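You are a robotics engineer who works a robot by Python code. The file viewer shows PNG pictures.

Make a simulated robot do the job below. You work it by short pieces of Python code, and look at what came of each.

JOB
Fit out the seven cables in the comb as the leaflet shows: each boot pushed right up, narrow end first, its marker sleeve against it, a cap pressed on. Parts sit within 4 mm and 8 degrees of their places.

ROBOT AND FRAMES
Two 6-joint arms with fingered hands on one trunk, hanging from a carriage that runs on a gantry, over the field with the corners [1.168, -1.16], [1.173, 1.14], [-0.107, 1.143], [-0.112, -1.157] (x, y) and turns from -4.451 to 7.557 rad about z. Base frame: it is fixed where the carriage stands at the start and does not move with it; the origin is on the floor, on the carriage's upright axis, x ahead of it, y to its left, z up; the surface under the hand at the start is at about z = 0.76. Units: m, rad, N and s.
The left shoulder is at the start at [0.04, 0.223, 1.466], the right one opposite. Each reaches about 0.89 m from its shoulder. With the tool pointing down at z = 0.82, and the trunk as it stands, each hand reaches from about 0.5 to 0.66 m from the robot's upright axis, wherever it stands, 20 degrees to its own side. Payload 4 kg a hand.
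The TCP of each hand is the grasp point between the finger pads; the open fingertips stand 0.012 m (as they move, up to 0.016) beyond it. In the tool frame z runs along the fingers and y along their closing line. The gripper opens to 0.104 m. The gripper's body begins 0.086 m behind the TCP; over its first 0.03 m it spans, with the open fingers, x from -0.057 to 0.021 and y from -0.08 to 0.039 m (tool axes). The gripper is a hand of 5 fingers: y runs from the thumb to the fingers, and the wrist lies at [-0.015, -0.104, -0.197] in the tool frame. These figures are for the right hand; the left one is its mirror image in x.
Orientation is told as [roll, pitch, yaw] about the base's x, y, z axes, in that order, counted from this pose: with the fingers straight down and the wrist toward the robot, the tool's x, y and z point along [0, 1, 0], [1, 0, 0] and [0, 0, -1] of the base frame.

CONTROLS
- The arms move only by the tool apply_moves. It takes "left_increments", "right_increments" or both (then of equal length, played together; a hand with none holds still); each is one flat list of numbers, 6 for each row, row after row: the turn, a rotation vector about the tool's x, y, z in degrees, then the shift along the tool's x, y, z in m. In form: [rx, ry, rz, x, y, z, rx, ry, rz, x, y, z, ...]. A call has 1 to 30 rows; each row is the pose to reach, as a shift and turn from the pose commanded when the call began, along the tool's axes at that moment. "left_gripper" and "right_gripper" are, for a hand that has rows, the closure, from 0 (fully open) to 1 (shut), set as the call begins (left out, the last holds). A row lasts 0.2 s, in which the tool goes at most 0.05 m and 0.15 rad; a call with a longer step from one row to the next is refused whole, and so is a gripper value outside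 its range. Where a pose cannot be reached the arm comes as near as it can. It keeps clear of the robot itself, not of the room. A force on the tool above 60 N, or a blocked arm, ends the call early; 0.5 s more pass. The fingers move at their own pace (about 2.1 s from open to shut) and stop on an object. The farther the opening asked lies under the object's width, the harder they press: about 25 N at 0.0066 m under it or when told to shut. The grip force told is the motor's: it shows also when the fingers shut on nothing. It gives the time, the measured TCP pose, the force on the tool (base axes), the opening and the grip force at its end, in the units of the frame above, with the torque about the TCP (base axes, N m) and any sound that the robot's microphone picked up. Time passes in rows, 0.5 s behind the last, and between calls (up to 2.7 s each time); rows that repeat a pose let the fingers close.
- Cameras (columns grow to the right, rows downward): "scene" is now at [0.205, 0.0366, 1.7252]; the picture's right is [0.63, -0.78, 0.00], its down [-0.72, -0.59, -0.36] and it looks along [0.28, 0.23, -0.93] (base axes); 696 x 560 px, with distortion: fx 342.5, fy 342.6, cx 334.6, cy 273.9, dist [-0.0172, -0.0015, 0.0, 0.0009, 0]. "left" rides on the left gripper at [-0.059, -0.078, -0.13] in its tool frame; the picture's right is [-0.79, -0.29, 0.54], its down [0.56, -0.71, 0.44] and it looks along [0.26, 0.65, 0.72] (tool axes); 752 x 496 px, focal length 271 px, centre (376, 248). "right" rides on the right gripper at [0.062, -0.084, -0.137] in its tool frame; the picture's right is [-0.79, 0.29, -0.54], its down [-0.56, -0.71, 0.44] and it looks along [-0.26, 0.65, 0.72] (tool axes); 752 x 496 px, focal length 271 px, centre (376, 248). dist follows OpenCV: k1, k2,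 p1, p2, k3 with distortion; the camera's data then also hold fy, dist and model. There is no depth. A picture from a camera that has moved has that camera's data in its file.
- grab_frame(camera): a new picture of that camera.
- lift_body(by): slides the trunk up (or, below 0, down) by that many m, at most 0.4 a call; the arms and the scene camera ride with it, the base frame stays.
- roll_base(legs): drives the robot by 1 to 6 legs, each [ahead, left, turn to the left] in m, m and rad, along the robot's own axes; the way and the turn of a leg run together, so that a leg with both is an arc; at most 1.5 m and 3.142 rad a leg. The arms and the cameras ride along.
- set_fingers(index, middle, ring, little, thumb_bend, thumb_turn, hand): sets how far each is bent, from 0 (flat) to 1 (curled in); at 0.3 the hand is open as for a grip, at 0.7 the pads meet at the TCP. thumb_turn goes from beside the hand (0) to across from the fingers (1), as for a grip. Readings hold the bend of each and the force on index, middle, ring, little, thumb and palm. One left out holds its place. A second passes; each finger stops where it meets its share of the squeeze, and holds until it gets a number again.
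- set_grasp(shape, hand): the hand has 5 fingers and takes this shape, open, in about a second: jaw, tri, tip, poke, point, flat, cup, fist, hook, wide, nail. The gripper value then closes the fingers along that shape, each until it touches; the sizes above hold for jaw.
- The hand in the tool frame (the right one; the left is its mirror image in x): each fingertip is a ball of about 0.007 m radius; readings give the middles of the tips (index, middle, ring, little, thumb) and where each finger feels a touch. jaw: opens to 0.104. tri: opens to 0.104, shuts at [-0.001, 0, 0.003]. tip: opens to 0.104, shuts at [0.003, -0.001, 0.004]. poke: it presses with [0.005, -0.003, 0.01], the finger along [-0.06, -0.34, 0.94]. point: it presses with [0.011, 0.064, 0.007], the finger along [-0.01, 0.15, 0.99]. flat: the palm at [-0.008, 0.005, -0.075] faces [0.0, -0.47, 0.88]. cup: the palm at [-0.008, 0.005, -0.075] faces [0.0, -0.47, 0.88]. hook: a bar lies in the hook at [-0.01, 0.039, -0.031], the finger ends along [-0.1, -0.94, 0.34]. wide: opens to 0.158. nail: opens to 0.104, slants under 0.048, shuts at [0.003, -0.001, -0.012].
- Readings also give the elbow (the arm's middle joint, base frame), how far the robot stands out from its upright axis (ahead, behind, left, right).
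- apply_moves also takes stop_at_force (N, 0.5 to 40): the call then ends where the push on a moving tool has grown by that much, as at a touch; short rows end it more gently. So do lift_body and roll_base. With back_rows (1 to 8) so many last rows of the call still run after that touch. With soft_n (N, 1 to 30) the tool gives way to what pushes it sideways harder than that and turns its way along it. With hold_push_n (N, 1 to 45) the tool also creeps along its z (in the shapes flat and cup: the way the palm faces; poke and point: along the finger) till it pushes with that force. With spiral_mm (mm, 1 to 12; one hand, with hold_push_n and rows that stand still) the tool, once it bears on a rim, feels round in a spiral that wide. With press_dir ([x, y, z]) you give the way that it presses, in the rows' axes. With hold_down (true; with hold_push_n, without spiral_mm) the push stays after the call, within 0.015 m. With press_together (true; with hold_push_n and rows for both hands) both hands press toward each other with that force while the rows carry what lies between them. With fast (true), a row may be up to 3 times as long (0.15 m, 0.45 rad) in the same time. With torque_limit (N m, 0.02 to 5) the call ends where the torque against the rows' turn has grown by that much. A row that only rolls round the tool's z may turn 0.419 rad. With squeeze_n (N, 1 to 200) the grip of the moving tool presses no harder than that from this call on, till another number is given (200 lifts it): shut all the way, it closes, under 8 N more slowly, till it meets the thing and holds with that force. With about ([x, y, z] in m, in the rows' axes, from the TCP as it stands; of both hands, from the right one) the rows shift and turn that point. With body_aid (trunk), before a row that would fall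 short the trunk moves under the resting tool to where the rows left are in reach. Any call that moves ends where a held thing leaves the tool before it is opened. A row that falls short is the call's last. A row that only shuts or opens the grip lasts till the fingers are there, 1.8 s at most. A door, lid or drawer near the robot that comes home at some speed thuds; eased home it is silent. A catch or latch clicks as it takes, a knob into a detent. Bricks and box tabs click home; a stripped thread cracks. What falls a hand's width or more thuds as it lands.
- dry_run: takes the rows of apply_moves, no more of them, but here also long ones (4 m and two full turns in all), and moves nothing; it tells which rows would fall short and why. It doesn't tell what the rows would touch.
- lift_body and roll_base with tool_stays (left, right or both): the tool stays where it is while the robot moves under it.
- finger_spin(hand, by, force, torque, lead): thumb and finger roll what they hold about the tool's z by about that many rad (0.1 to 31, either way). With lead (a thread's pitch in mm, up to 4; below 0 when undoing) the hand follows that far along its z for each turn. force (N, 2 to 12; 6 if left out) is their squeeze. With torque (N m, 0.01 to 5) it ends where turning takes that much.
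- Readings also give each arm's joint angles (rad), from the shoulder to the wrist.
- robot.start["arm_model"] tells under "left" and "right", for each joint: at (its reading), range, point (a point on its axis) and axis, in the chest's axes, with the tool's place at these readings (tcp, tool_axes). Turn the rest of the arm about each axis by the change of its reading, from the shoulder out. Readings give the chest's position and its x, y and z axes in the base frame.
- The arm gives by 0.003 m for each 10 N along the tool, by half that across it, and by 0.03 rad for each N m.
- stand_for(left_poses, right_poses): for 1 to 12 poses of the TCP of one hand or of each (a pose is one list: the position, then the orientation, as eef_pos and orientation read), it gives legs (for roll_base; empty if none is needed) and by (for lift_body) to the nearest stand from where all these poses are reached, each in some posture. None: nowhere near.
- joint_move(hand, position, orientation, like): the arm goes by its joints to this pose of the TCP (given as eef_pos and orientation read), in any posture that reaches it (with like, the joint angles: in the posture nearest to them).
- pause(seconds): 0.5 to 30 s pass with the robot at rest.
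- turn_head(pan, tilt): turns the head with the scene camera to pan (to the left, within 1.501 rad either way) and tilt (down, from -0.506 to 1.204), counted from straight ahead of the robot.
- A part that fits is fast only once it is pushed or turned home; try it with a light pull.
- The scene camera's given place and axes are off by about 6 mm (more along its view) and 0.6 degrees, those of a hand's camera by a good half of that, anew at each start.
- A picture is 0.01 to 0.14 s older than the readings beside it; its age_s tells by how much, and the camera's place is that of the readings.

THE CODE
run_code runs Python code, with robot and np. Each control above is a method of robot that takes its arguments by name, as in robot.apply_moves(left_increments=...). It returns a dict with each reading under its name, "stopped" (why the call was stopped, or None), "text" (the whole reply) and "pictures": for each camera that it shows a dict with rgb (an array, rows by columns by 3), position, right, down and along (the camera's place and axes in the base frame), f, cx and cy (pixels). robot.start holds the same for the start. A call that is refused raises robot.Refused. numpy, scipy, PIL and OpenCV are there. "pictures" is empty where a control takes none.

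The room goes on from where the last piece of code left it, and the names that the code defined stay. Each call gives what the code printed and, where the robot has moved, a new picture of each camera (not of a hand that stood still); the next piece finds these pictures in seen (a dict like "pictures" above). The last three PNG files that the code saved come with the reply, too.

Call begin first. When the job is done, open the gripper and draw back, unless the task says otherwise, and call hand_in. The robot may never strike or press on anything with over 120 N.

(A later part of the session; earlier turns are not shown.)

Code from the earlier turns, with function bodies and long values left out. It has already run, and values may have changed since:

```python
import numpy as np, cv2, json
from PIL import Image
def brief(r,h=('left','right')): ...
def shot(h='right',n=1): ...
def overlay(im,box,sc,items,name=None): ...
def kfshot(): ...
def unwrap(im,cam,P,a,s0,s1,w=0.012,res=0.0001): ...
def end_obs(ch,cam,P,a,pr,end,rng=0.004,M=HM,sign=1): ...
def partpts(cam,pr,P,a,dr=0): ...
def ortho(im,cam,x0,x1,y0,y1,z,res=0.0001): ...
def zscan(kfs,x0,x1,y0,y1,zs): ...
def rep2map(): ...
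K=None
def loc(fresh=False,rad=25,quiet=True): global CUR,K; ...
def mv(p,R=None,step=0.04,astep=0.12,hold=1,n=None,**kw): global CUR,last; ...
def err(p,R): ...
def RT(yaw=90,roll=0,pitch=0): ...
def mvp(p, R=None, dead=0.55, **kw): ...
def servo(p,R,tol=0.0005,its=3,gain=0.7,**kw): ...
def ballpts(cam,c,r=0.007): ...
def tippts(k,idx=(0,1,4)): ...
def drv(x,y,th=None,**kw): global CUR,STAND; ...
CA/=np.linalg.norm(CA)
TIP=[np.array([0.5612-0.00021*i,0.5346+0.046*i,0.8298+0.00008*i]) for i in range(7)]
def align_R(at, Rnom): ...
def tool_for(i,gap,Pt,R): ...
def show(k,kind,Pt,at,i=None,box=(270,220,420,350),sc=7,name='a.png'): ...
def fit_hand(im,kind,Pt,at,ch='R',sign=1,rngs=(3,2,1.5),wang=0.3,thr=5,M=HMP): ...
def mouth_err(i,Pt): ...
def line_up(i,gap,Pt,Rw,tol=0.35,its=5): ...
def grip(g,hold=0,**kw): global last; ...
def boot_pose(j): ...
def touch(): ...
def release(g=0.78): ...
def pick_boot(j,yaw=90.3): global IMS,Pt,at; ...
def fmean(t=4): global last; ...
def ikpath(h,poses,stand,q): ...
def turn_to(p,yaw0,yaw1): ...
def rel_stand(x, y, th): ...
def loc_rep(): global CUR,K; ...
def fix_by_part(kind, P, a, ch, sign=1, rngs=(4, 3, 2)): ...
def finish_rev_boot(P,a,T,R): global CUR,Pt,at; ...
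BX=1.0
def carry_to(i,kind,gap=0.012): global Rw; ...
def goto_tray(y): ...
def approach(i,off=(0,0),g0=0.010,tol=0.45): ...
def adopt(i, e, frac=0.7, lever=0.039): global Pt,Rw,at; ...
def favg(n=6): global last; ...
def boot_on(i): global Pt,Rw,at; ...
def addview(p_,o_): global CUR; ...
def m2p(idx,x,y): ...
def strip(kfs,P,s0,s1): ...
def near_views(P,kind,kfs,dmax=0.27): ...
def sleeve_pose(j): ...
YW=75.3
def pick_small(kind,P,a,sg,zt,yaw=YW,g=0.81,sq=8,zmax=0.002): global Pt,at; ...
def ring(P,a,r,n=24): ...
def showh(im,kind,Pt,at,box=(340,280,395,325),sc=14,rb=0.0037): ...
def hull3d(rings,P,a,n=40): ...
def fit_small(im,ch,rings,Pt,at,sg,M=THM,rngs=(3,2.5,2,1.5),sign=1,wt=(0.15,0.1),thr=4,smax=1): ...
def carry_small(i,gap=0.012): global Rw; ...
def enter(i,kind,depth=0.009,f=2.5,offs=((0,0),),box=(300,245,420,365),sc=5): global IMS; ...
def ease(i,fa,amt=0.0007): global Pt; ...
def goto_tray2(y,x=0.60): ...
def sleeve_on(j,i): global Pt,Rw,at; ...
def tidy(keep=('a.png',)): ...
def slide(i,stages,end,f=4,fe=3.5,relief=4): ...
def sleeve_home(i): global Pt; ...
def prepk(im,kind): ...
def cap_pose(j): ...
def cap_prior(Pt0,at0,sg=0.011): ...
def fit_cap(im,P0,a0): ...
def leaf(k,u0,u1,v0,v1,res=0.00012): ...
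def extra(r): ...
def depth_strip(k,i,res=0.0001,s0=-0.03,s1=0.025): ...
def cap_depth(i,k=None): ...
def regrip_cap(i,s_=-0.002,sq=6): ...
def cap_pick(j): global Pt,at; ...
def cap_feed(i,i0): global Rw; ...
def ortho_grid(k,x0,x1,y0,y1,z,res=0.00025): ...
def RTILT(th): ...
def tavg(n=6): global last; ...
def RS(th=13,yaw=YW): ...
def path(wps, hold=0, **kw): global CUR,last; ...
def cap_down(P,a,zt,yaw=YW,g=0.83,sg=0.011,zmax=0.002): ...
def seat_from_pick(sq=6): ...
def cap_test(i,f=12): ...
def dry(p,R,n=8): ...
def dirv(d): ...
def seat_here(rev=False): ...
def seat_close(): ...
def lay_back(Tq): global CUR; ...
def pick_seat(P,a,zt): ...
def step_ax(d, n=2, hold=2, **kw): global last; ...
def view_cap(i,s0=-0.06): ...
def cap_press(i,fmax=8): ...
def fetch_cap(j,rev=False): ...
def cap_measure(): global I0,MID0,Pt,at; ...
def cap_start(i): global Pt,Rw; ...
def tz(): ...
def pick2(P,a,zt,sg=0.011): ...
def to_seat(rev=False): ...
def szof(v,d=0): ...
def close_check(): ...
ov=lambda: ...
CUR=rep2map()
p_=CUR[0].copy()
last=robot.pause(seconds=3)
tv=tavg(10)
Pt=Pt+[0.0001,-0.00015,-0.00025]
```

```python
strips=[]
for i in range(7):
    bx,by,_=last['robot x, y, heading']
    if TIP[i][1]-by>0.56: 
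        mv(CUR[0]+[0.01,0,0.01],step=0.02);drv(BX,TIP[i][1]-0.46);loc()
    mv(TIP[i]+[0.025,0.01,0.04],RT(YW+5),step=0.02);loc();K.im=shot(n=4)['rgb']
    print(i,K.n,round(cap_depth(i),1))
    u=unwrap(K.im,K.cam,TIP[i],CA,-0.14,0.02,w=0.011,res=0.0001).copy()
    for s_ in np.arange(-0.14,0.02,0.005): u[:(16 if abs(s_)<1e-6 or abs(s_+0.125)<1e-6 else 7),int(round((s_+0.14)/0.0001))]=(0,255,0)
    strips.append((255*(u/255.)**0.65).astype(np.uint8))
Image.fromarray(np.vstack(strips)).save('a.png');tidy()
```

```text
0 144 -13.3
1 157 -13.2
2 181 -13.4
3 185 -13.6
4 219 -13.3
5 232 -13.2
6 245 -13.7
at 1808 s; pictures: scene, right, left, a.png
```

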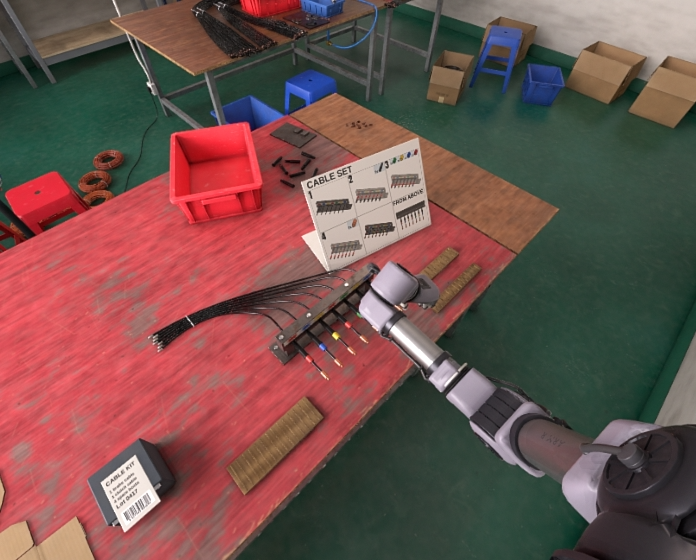

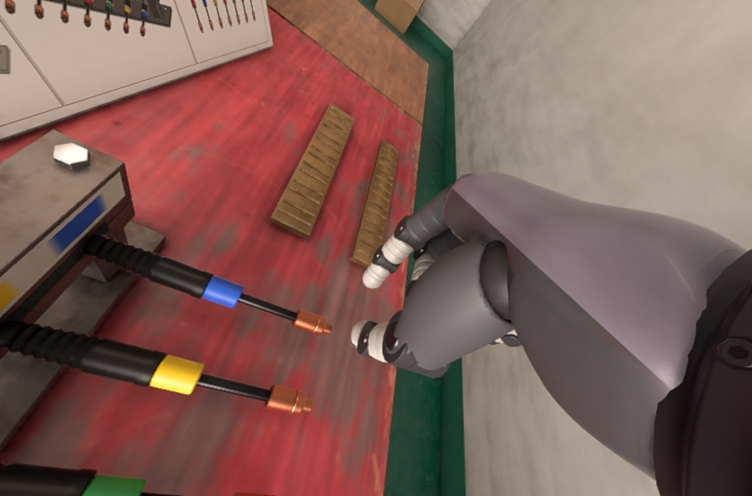

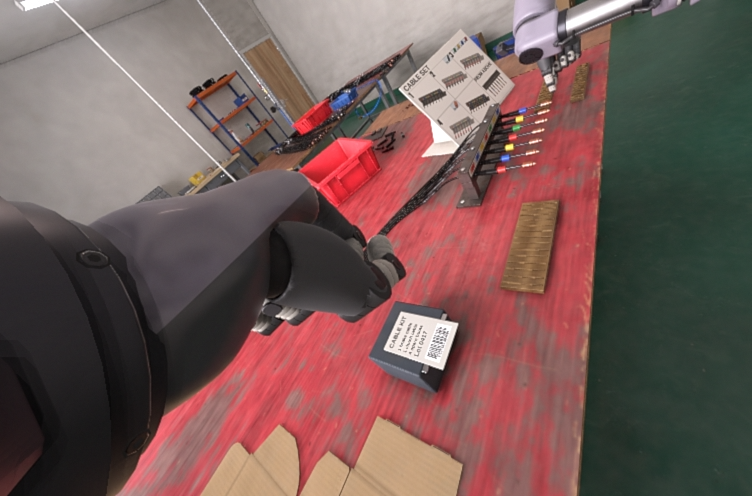

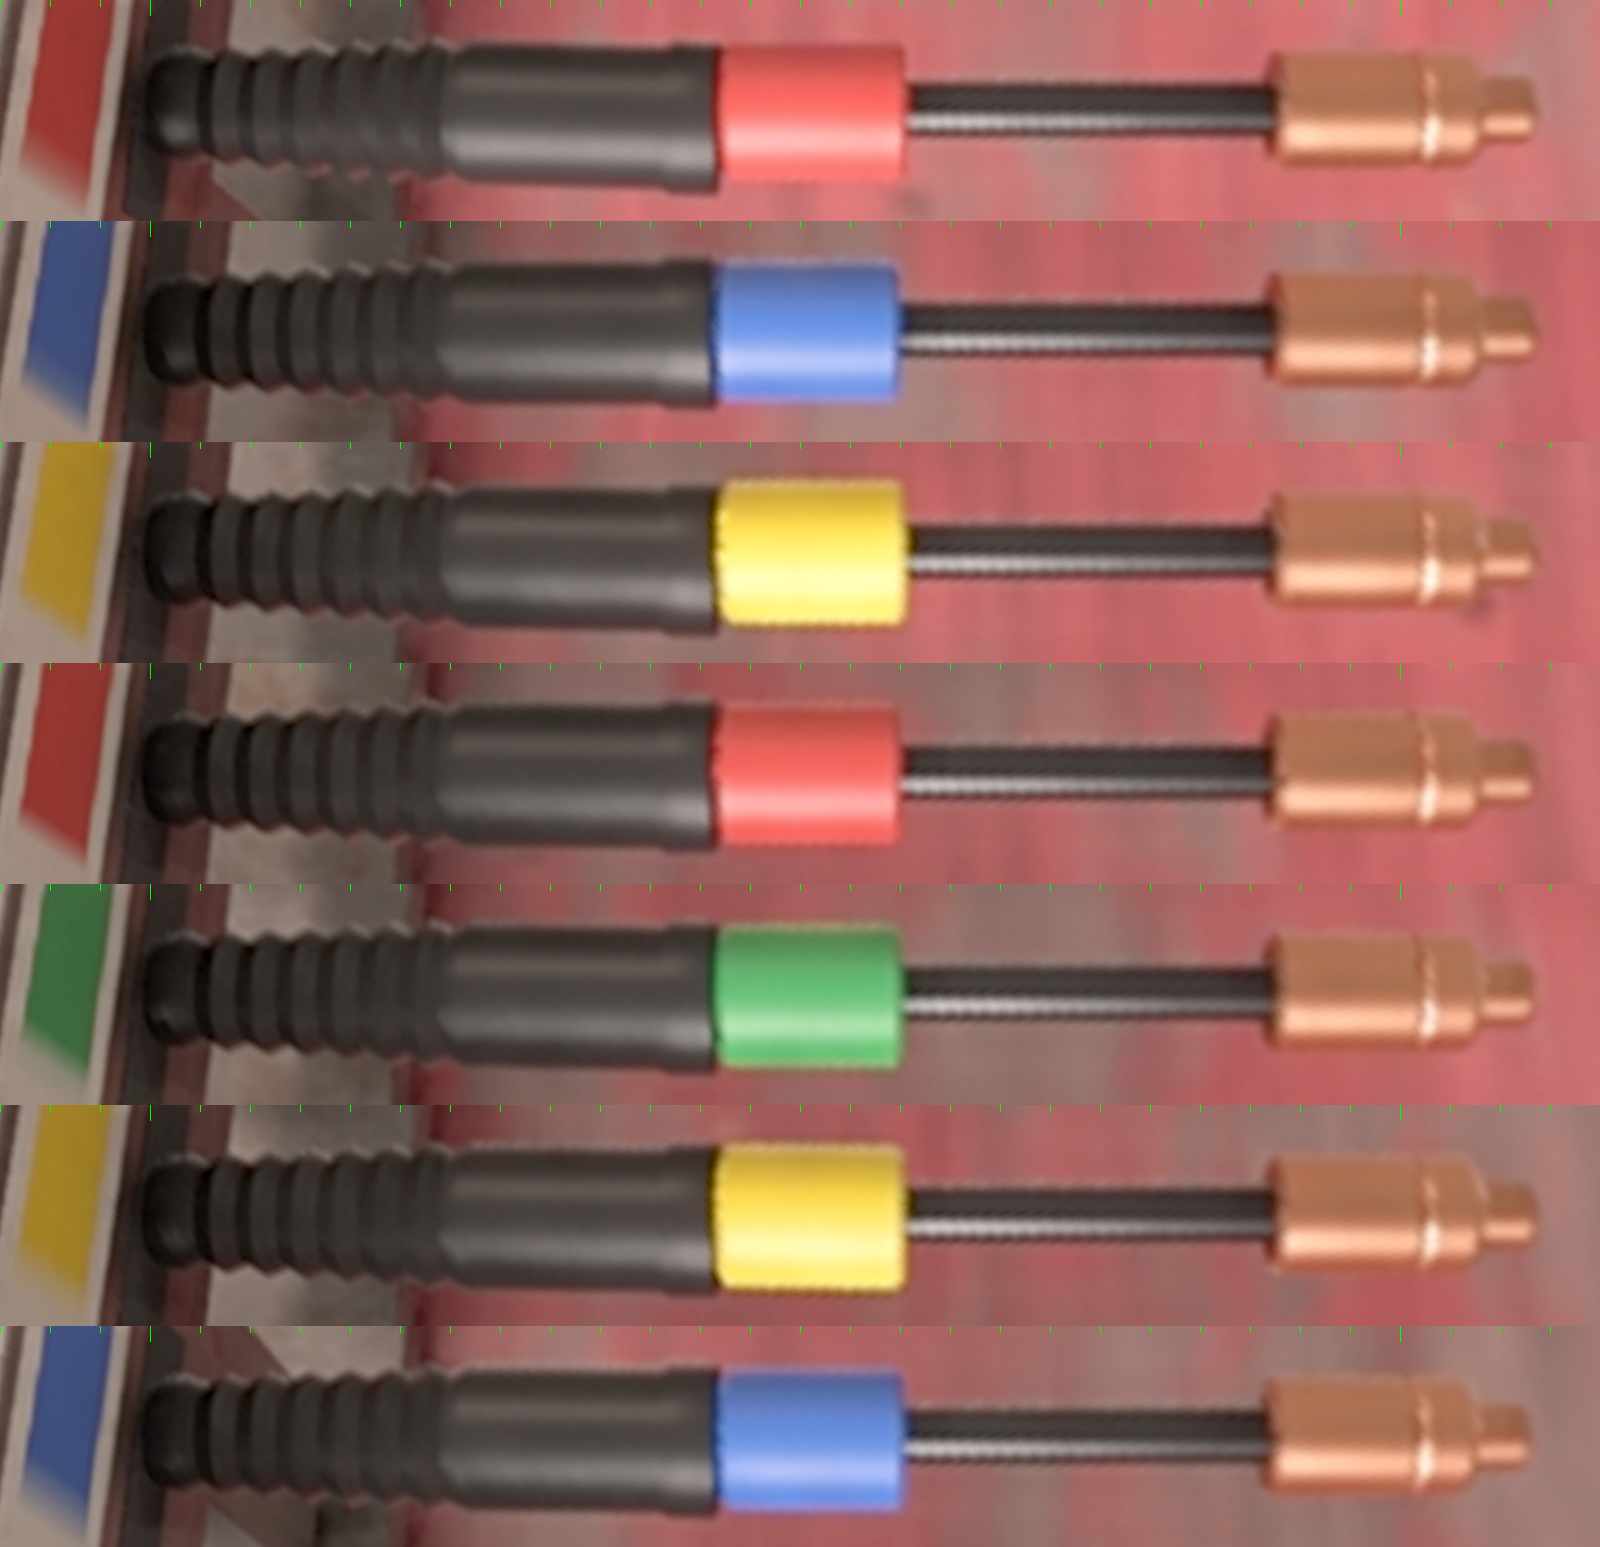

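```python
mv([0.62,0.83,0.95],RT(90),step=0.03)
mv([0.62,0.93,0.95],RT(125),step=0.03);im_l=shot(n=3)['rgb']
Image.fromarray(im_l).resize((1504,992),Image.BICUBIC).save('b.png')
mv([0.72,0.80,1.05],RT(110),step=0.04)
last=robot.set_grasp(shape='jaw',hand='right');last=robot.set_grasp(shape='jaw',hand='left')
last=robot.apply_moves(left_increments=[0]*18,right_increments=[0]*18,left_gripper=0,right_gripper=0);brief(last)
last=robot.pause(seconds=5)
sc=robot.grab_frame(camera='scene')['pictures']['scene']['rgb']
Image.fromarray(sc[200:420,200:500]).resize((1200,880),Image.BICUBIC).save('a.png');tidy(('a.png','b.png'))
```

```text
SHORT by 0.1752 time_s: 1811.6
left_eef_pos: [0.598, 0.0073, 1.1041]
left_orientation: [-0.115, -0.247, 2.307]
left_ft_force: [1.0, -1.1, 0.8]
left_moment: [0.01, -0.02, 0.0]
left_gripper_width: 0.0
left_grip_force: 
t=1814.6 stopped=None base=[1.0, 0.2971, 3.134] chestz=1.3755
 left: pos=[0.5979, 0.0072, 1.1042] ori=[-0.115, -0.247, 2.307] F=[0.7, 0.6, 0.0] M=[-0.01, -0.01, 0.0] w=0.0973 g=0.1 ff=[0.0, 0.0, 0.0, 0.1, 0.1, 0.1]
 right: pos=[0.6291, 0.9189, 0.959] ori=[0.0, -0.003, 2.164] F=[-0.1, -0.7, 0.9] M=[0.02, 0.01, 0.02] w=0.0984 g=0.0 ff=[0.1, 0.1, 0.1, 0.1, 0.0, 0.0]
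at 1820 s; pictures: scene, right, left, b.png, a.png
```

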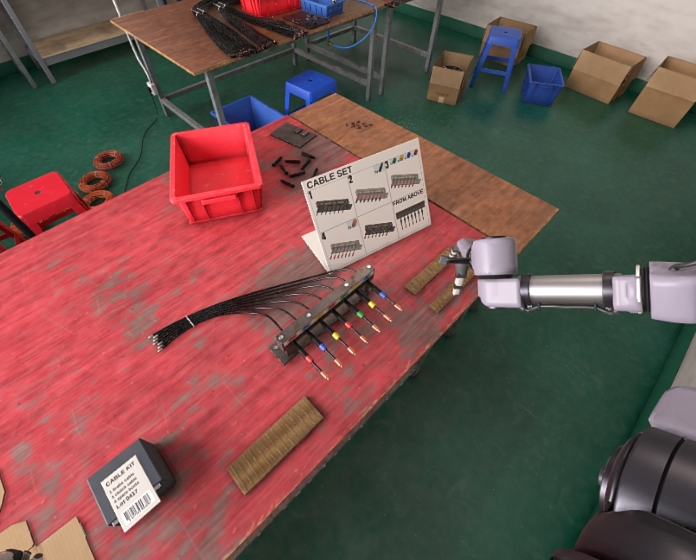

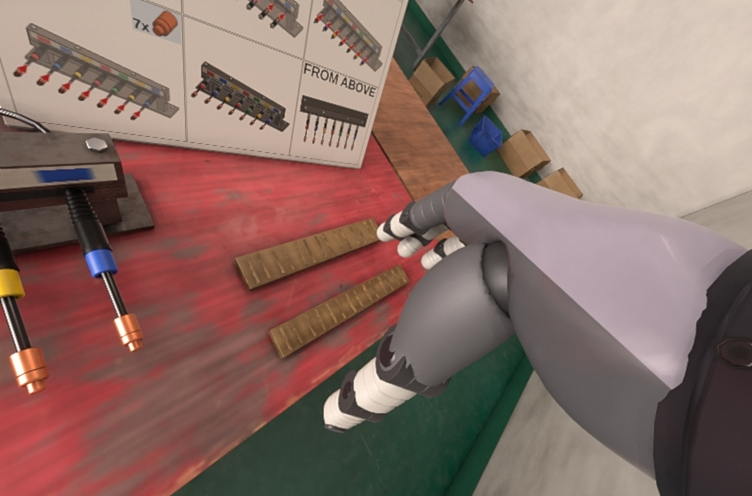

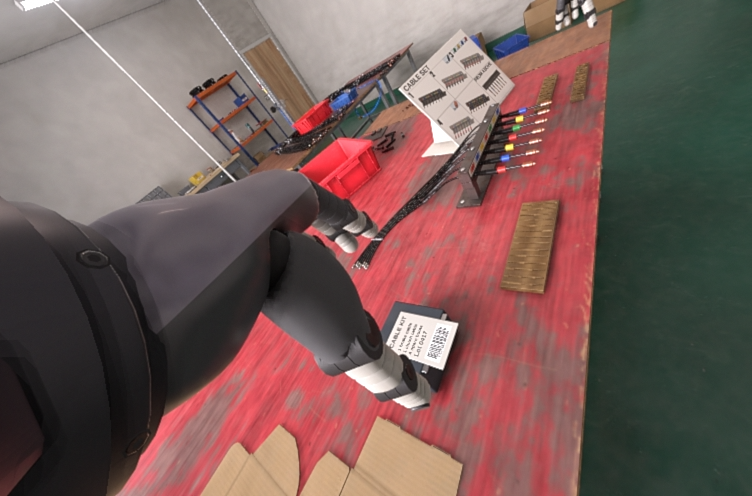

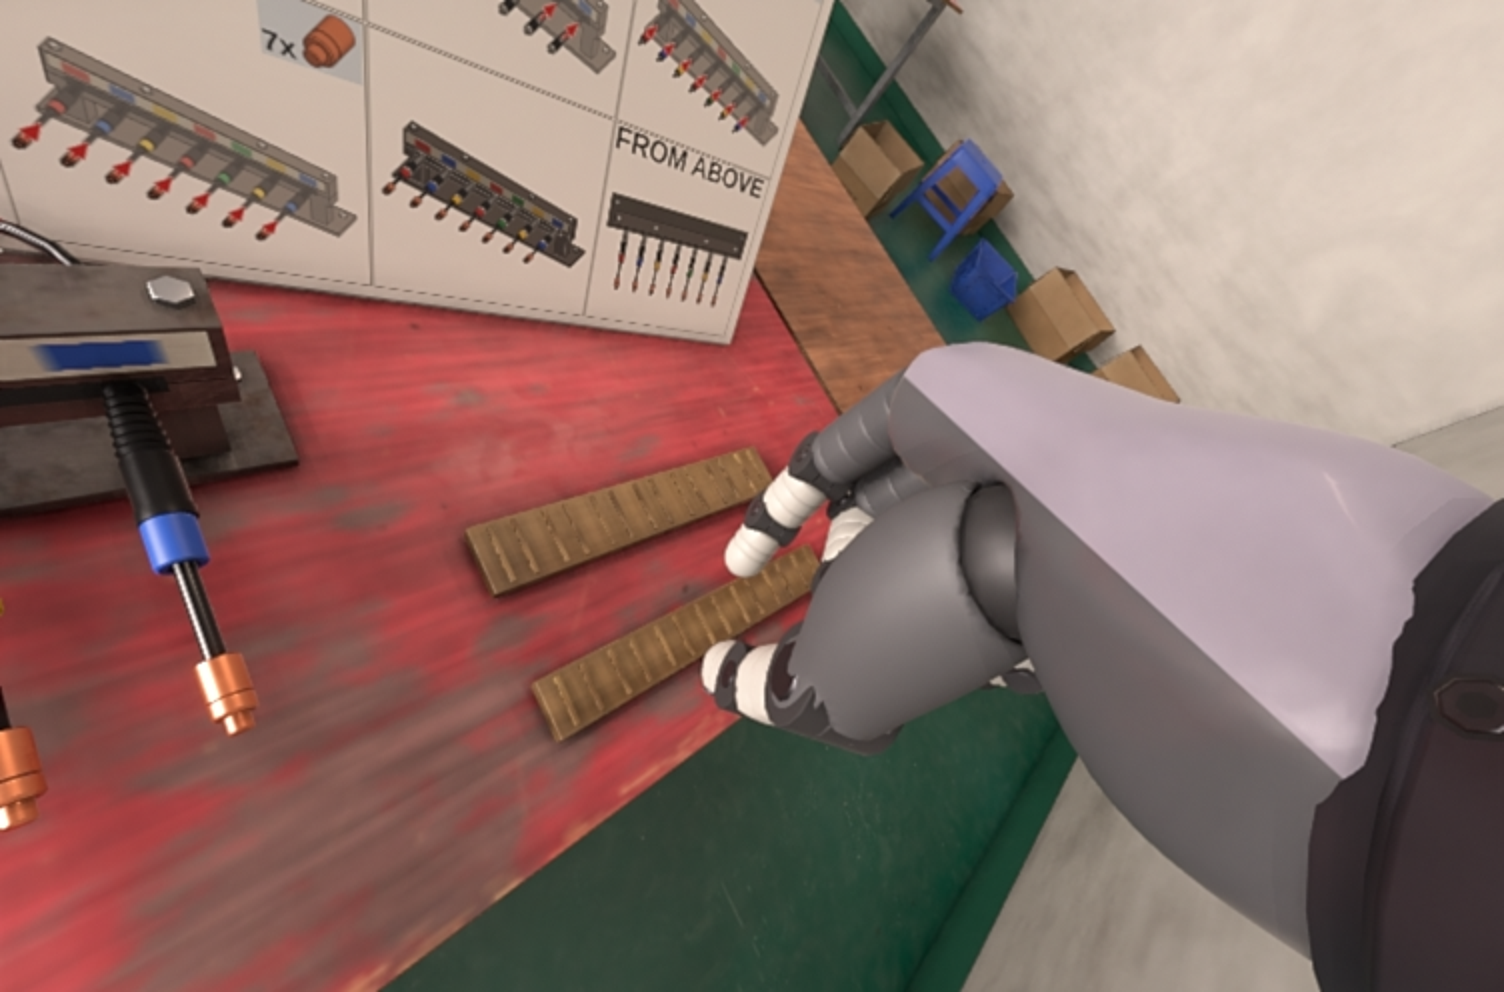

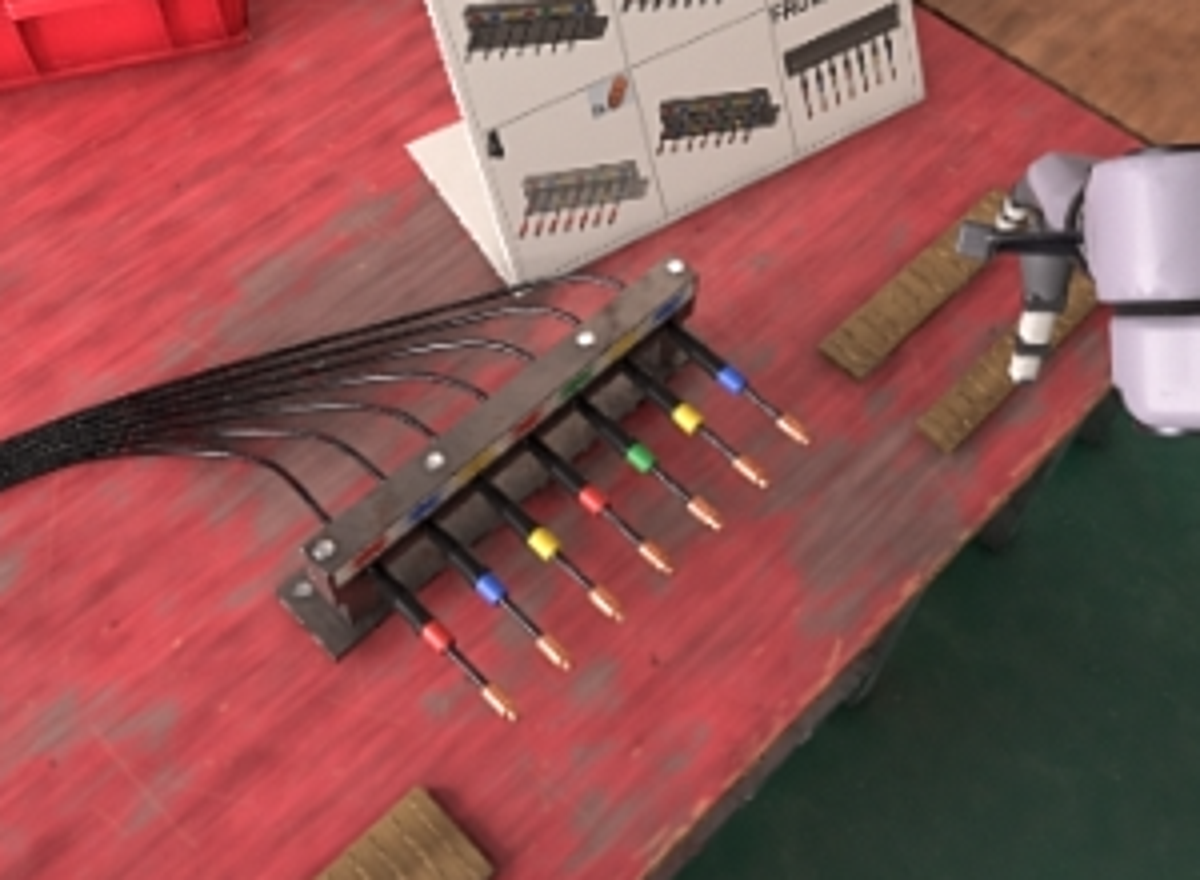

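```python
last=robot.lift_body(by=0.12);brief(last)
last=robot.pause(seconds=3)
sc=robot.grab_frame(camera='scene')['pictures']['scene']['rgb']
Image.fromarray(sc[200:420,200:500]).resize((1200,880),Image.BICUBIC).save('a.png');tidy()
```

```text
t=1823.7 stopped=None base=[1.0, 0.2971, 3.134] chestz=1.4952
 left: pos=[0.5989, 0.0061, 1.224] ori=[-0.117, -0.246, 2.307] F=[-0.9, -0.5, 0.0] M=[0.0, -0.02, -0.03] w=0.0973 g=0.0 ff=[0.0, 0.1, 0.0, 0.0, 0.0, 0.0]
 right: pos=[0.6306, 0.9202, 1.078] ori=[0.0, -0.003, 2.164] F=[1.0, 0.2, 0.3] M=[0.05, 0.0, 0.0] w=0.0984 g=0.0 ff=[0.1, 0.0, 0.0, 0.0, 0.0, 0.0]
at 1827 s; pictures: scene, right, left, a.png
```

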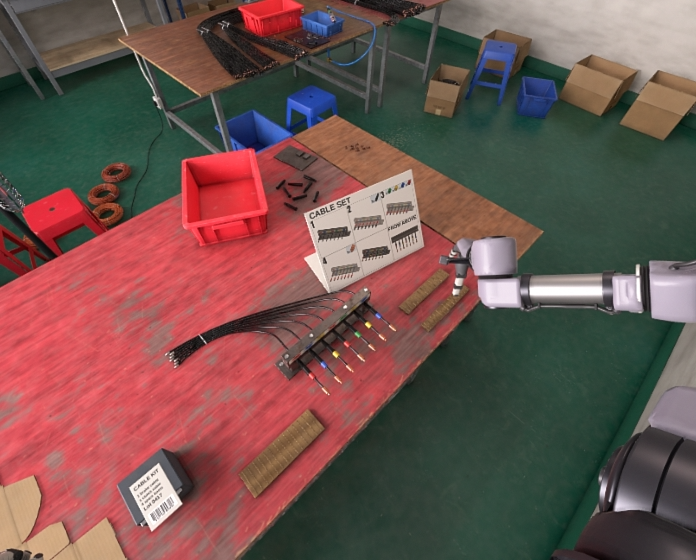

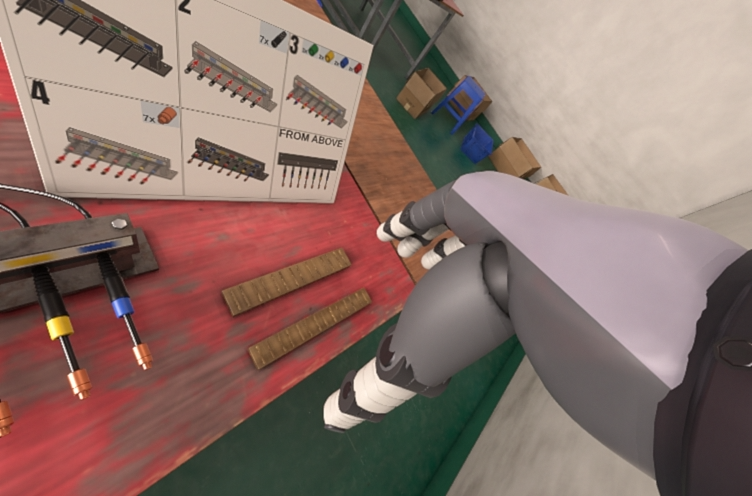

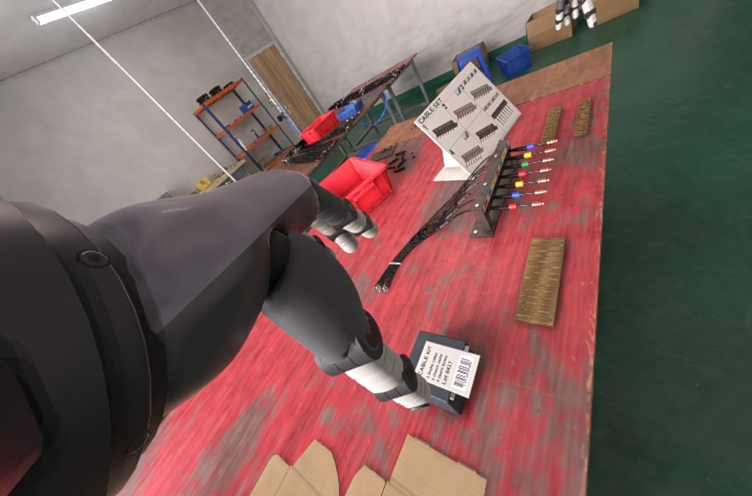

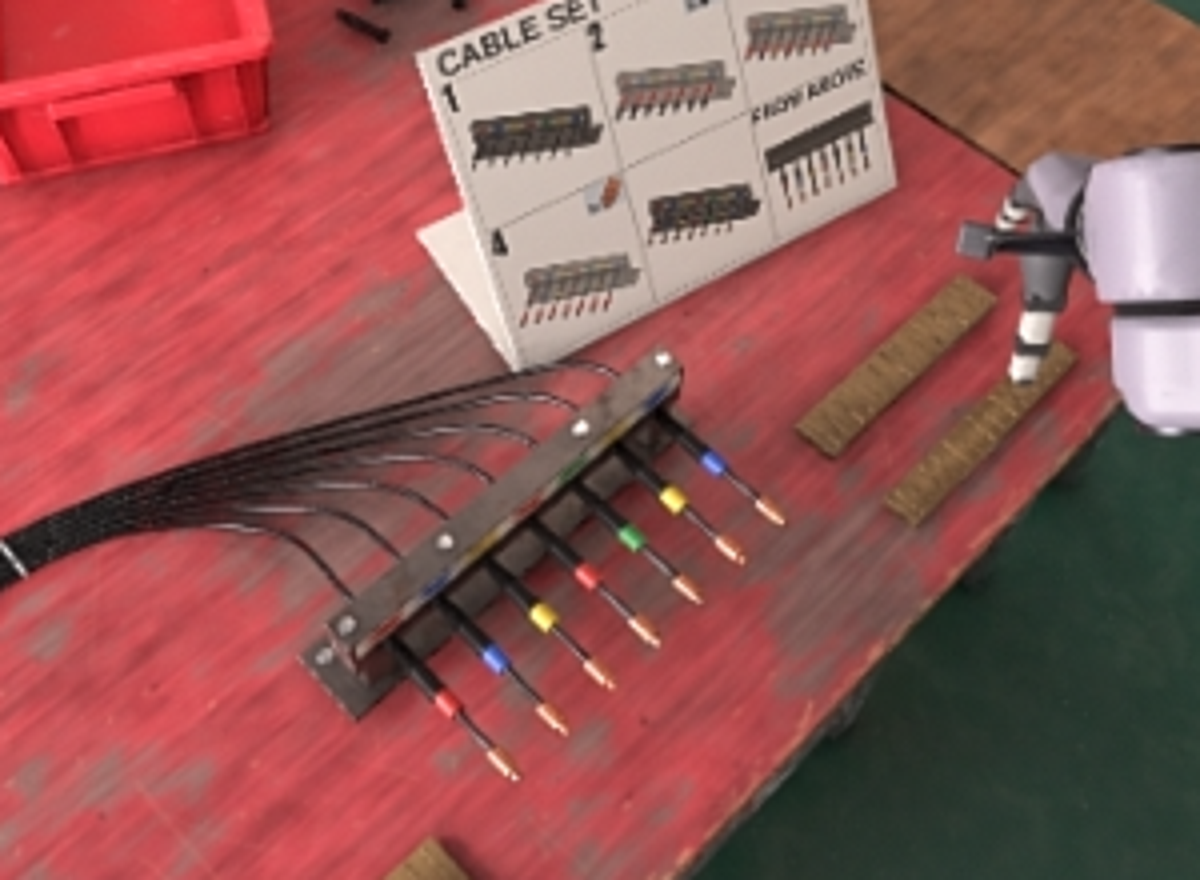

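Request:
hand_in()

```text
Handed in.
```

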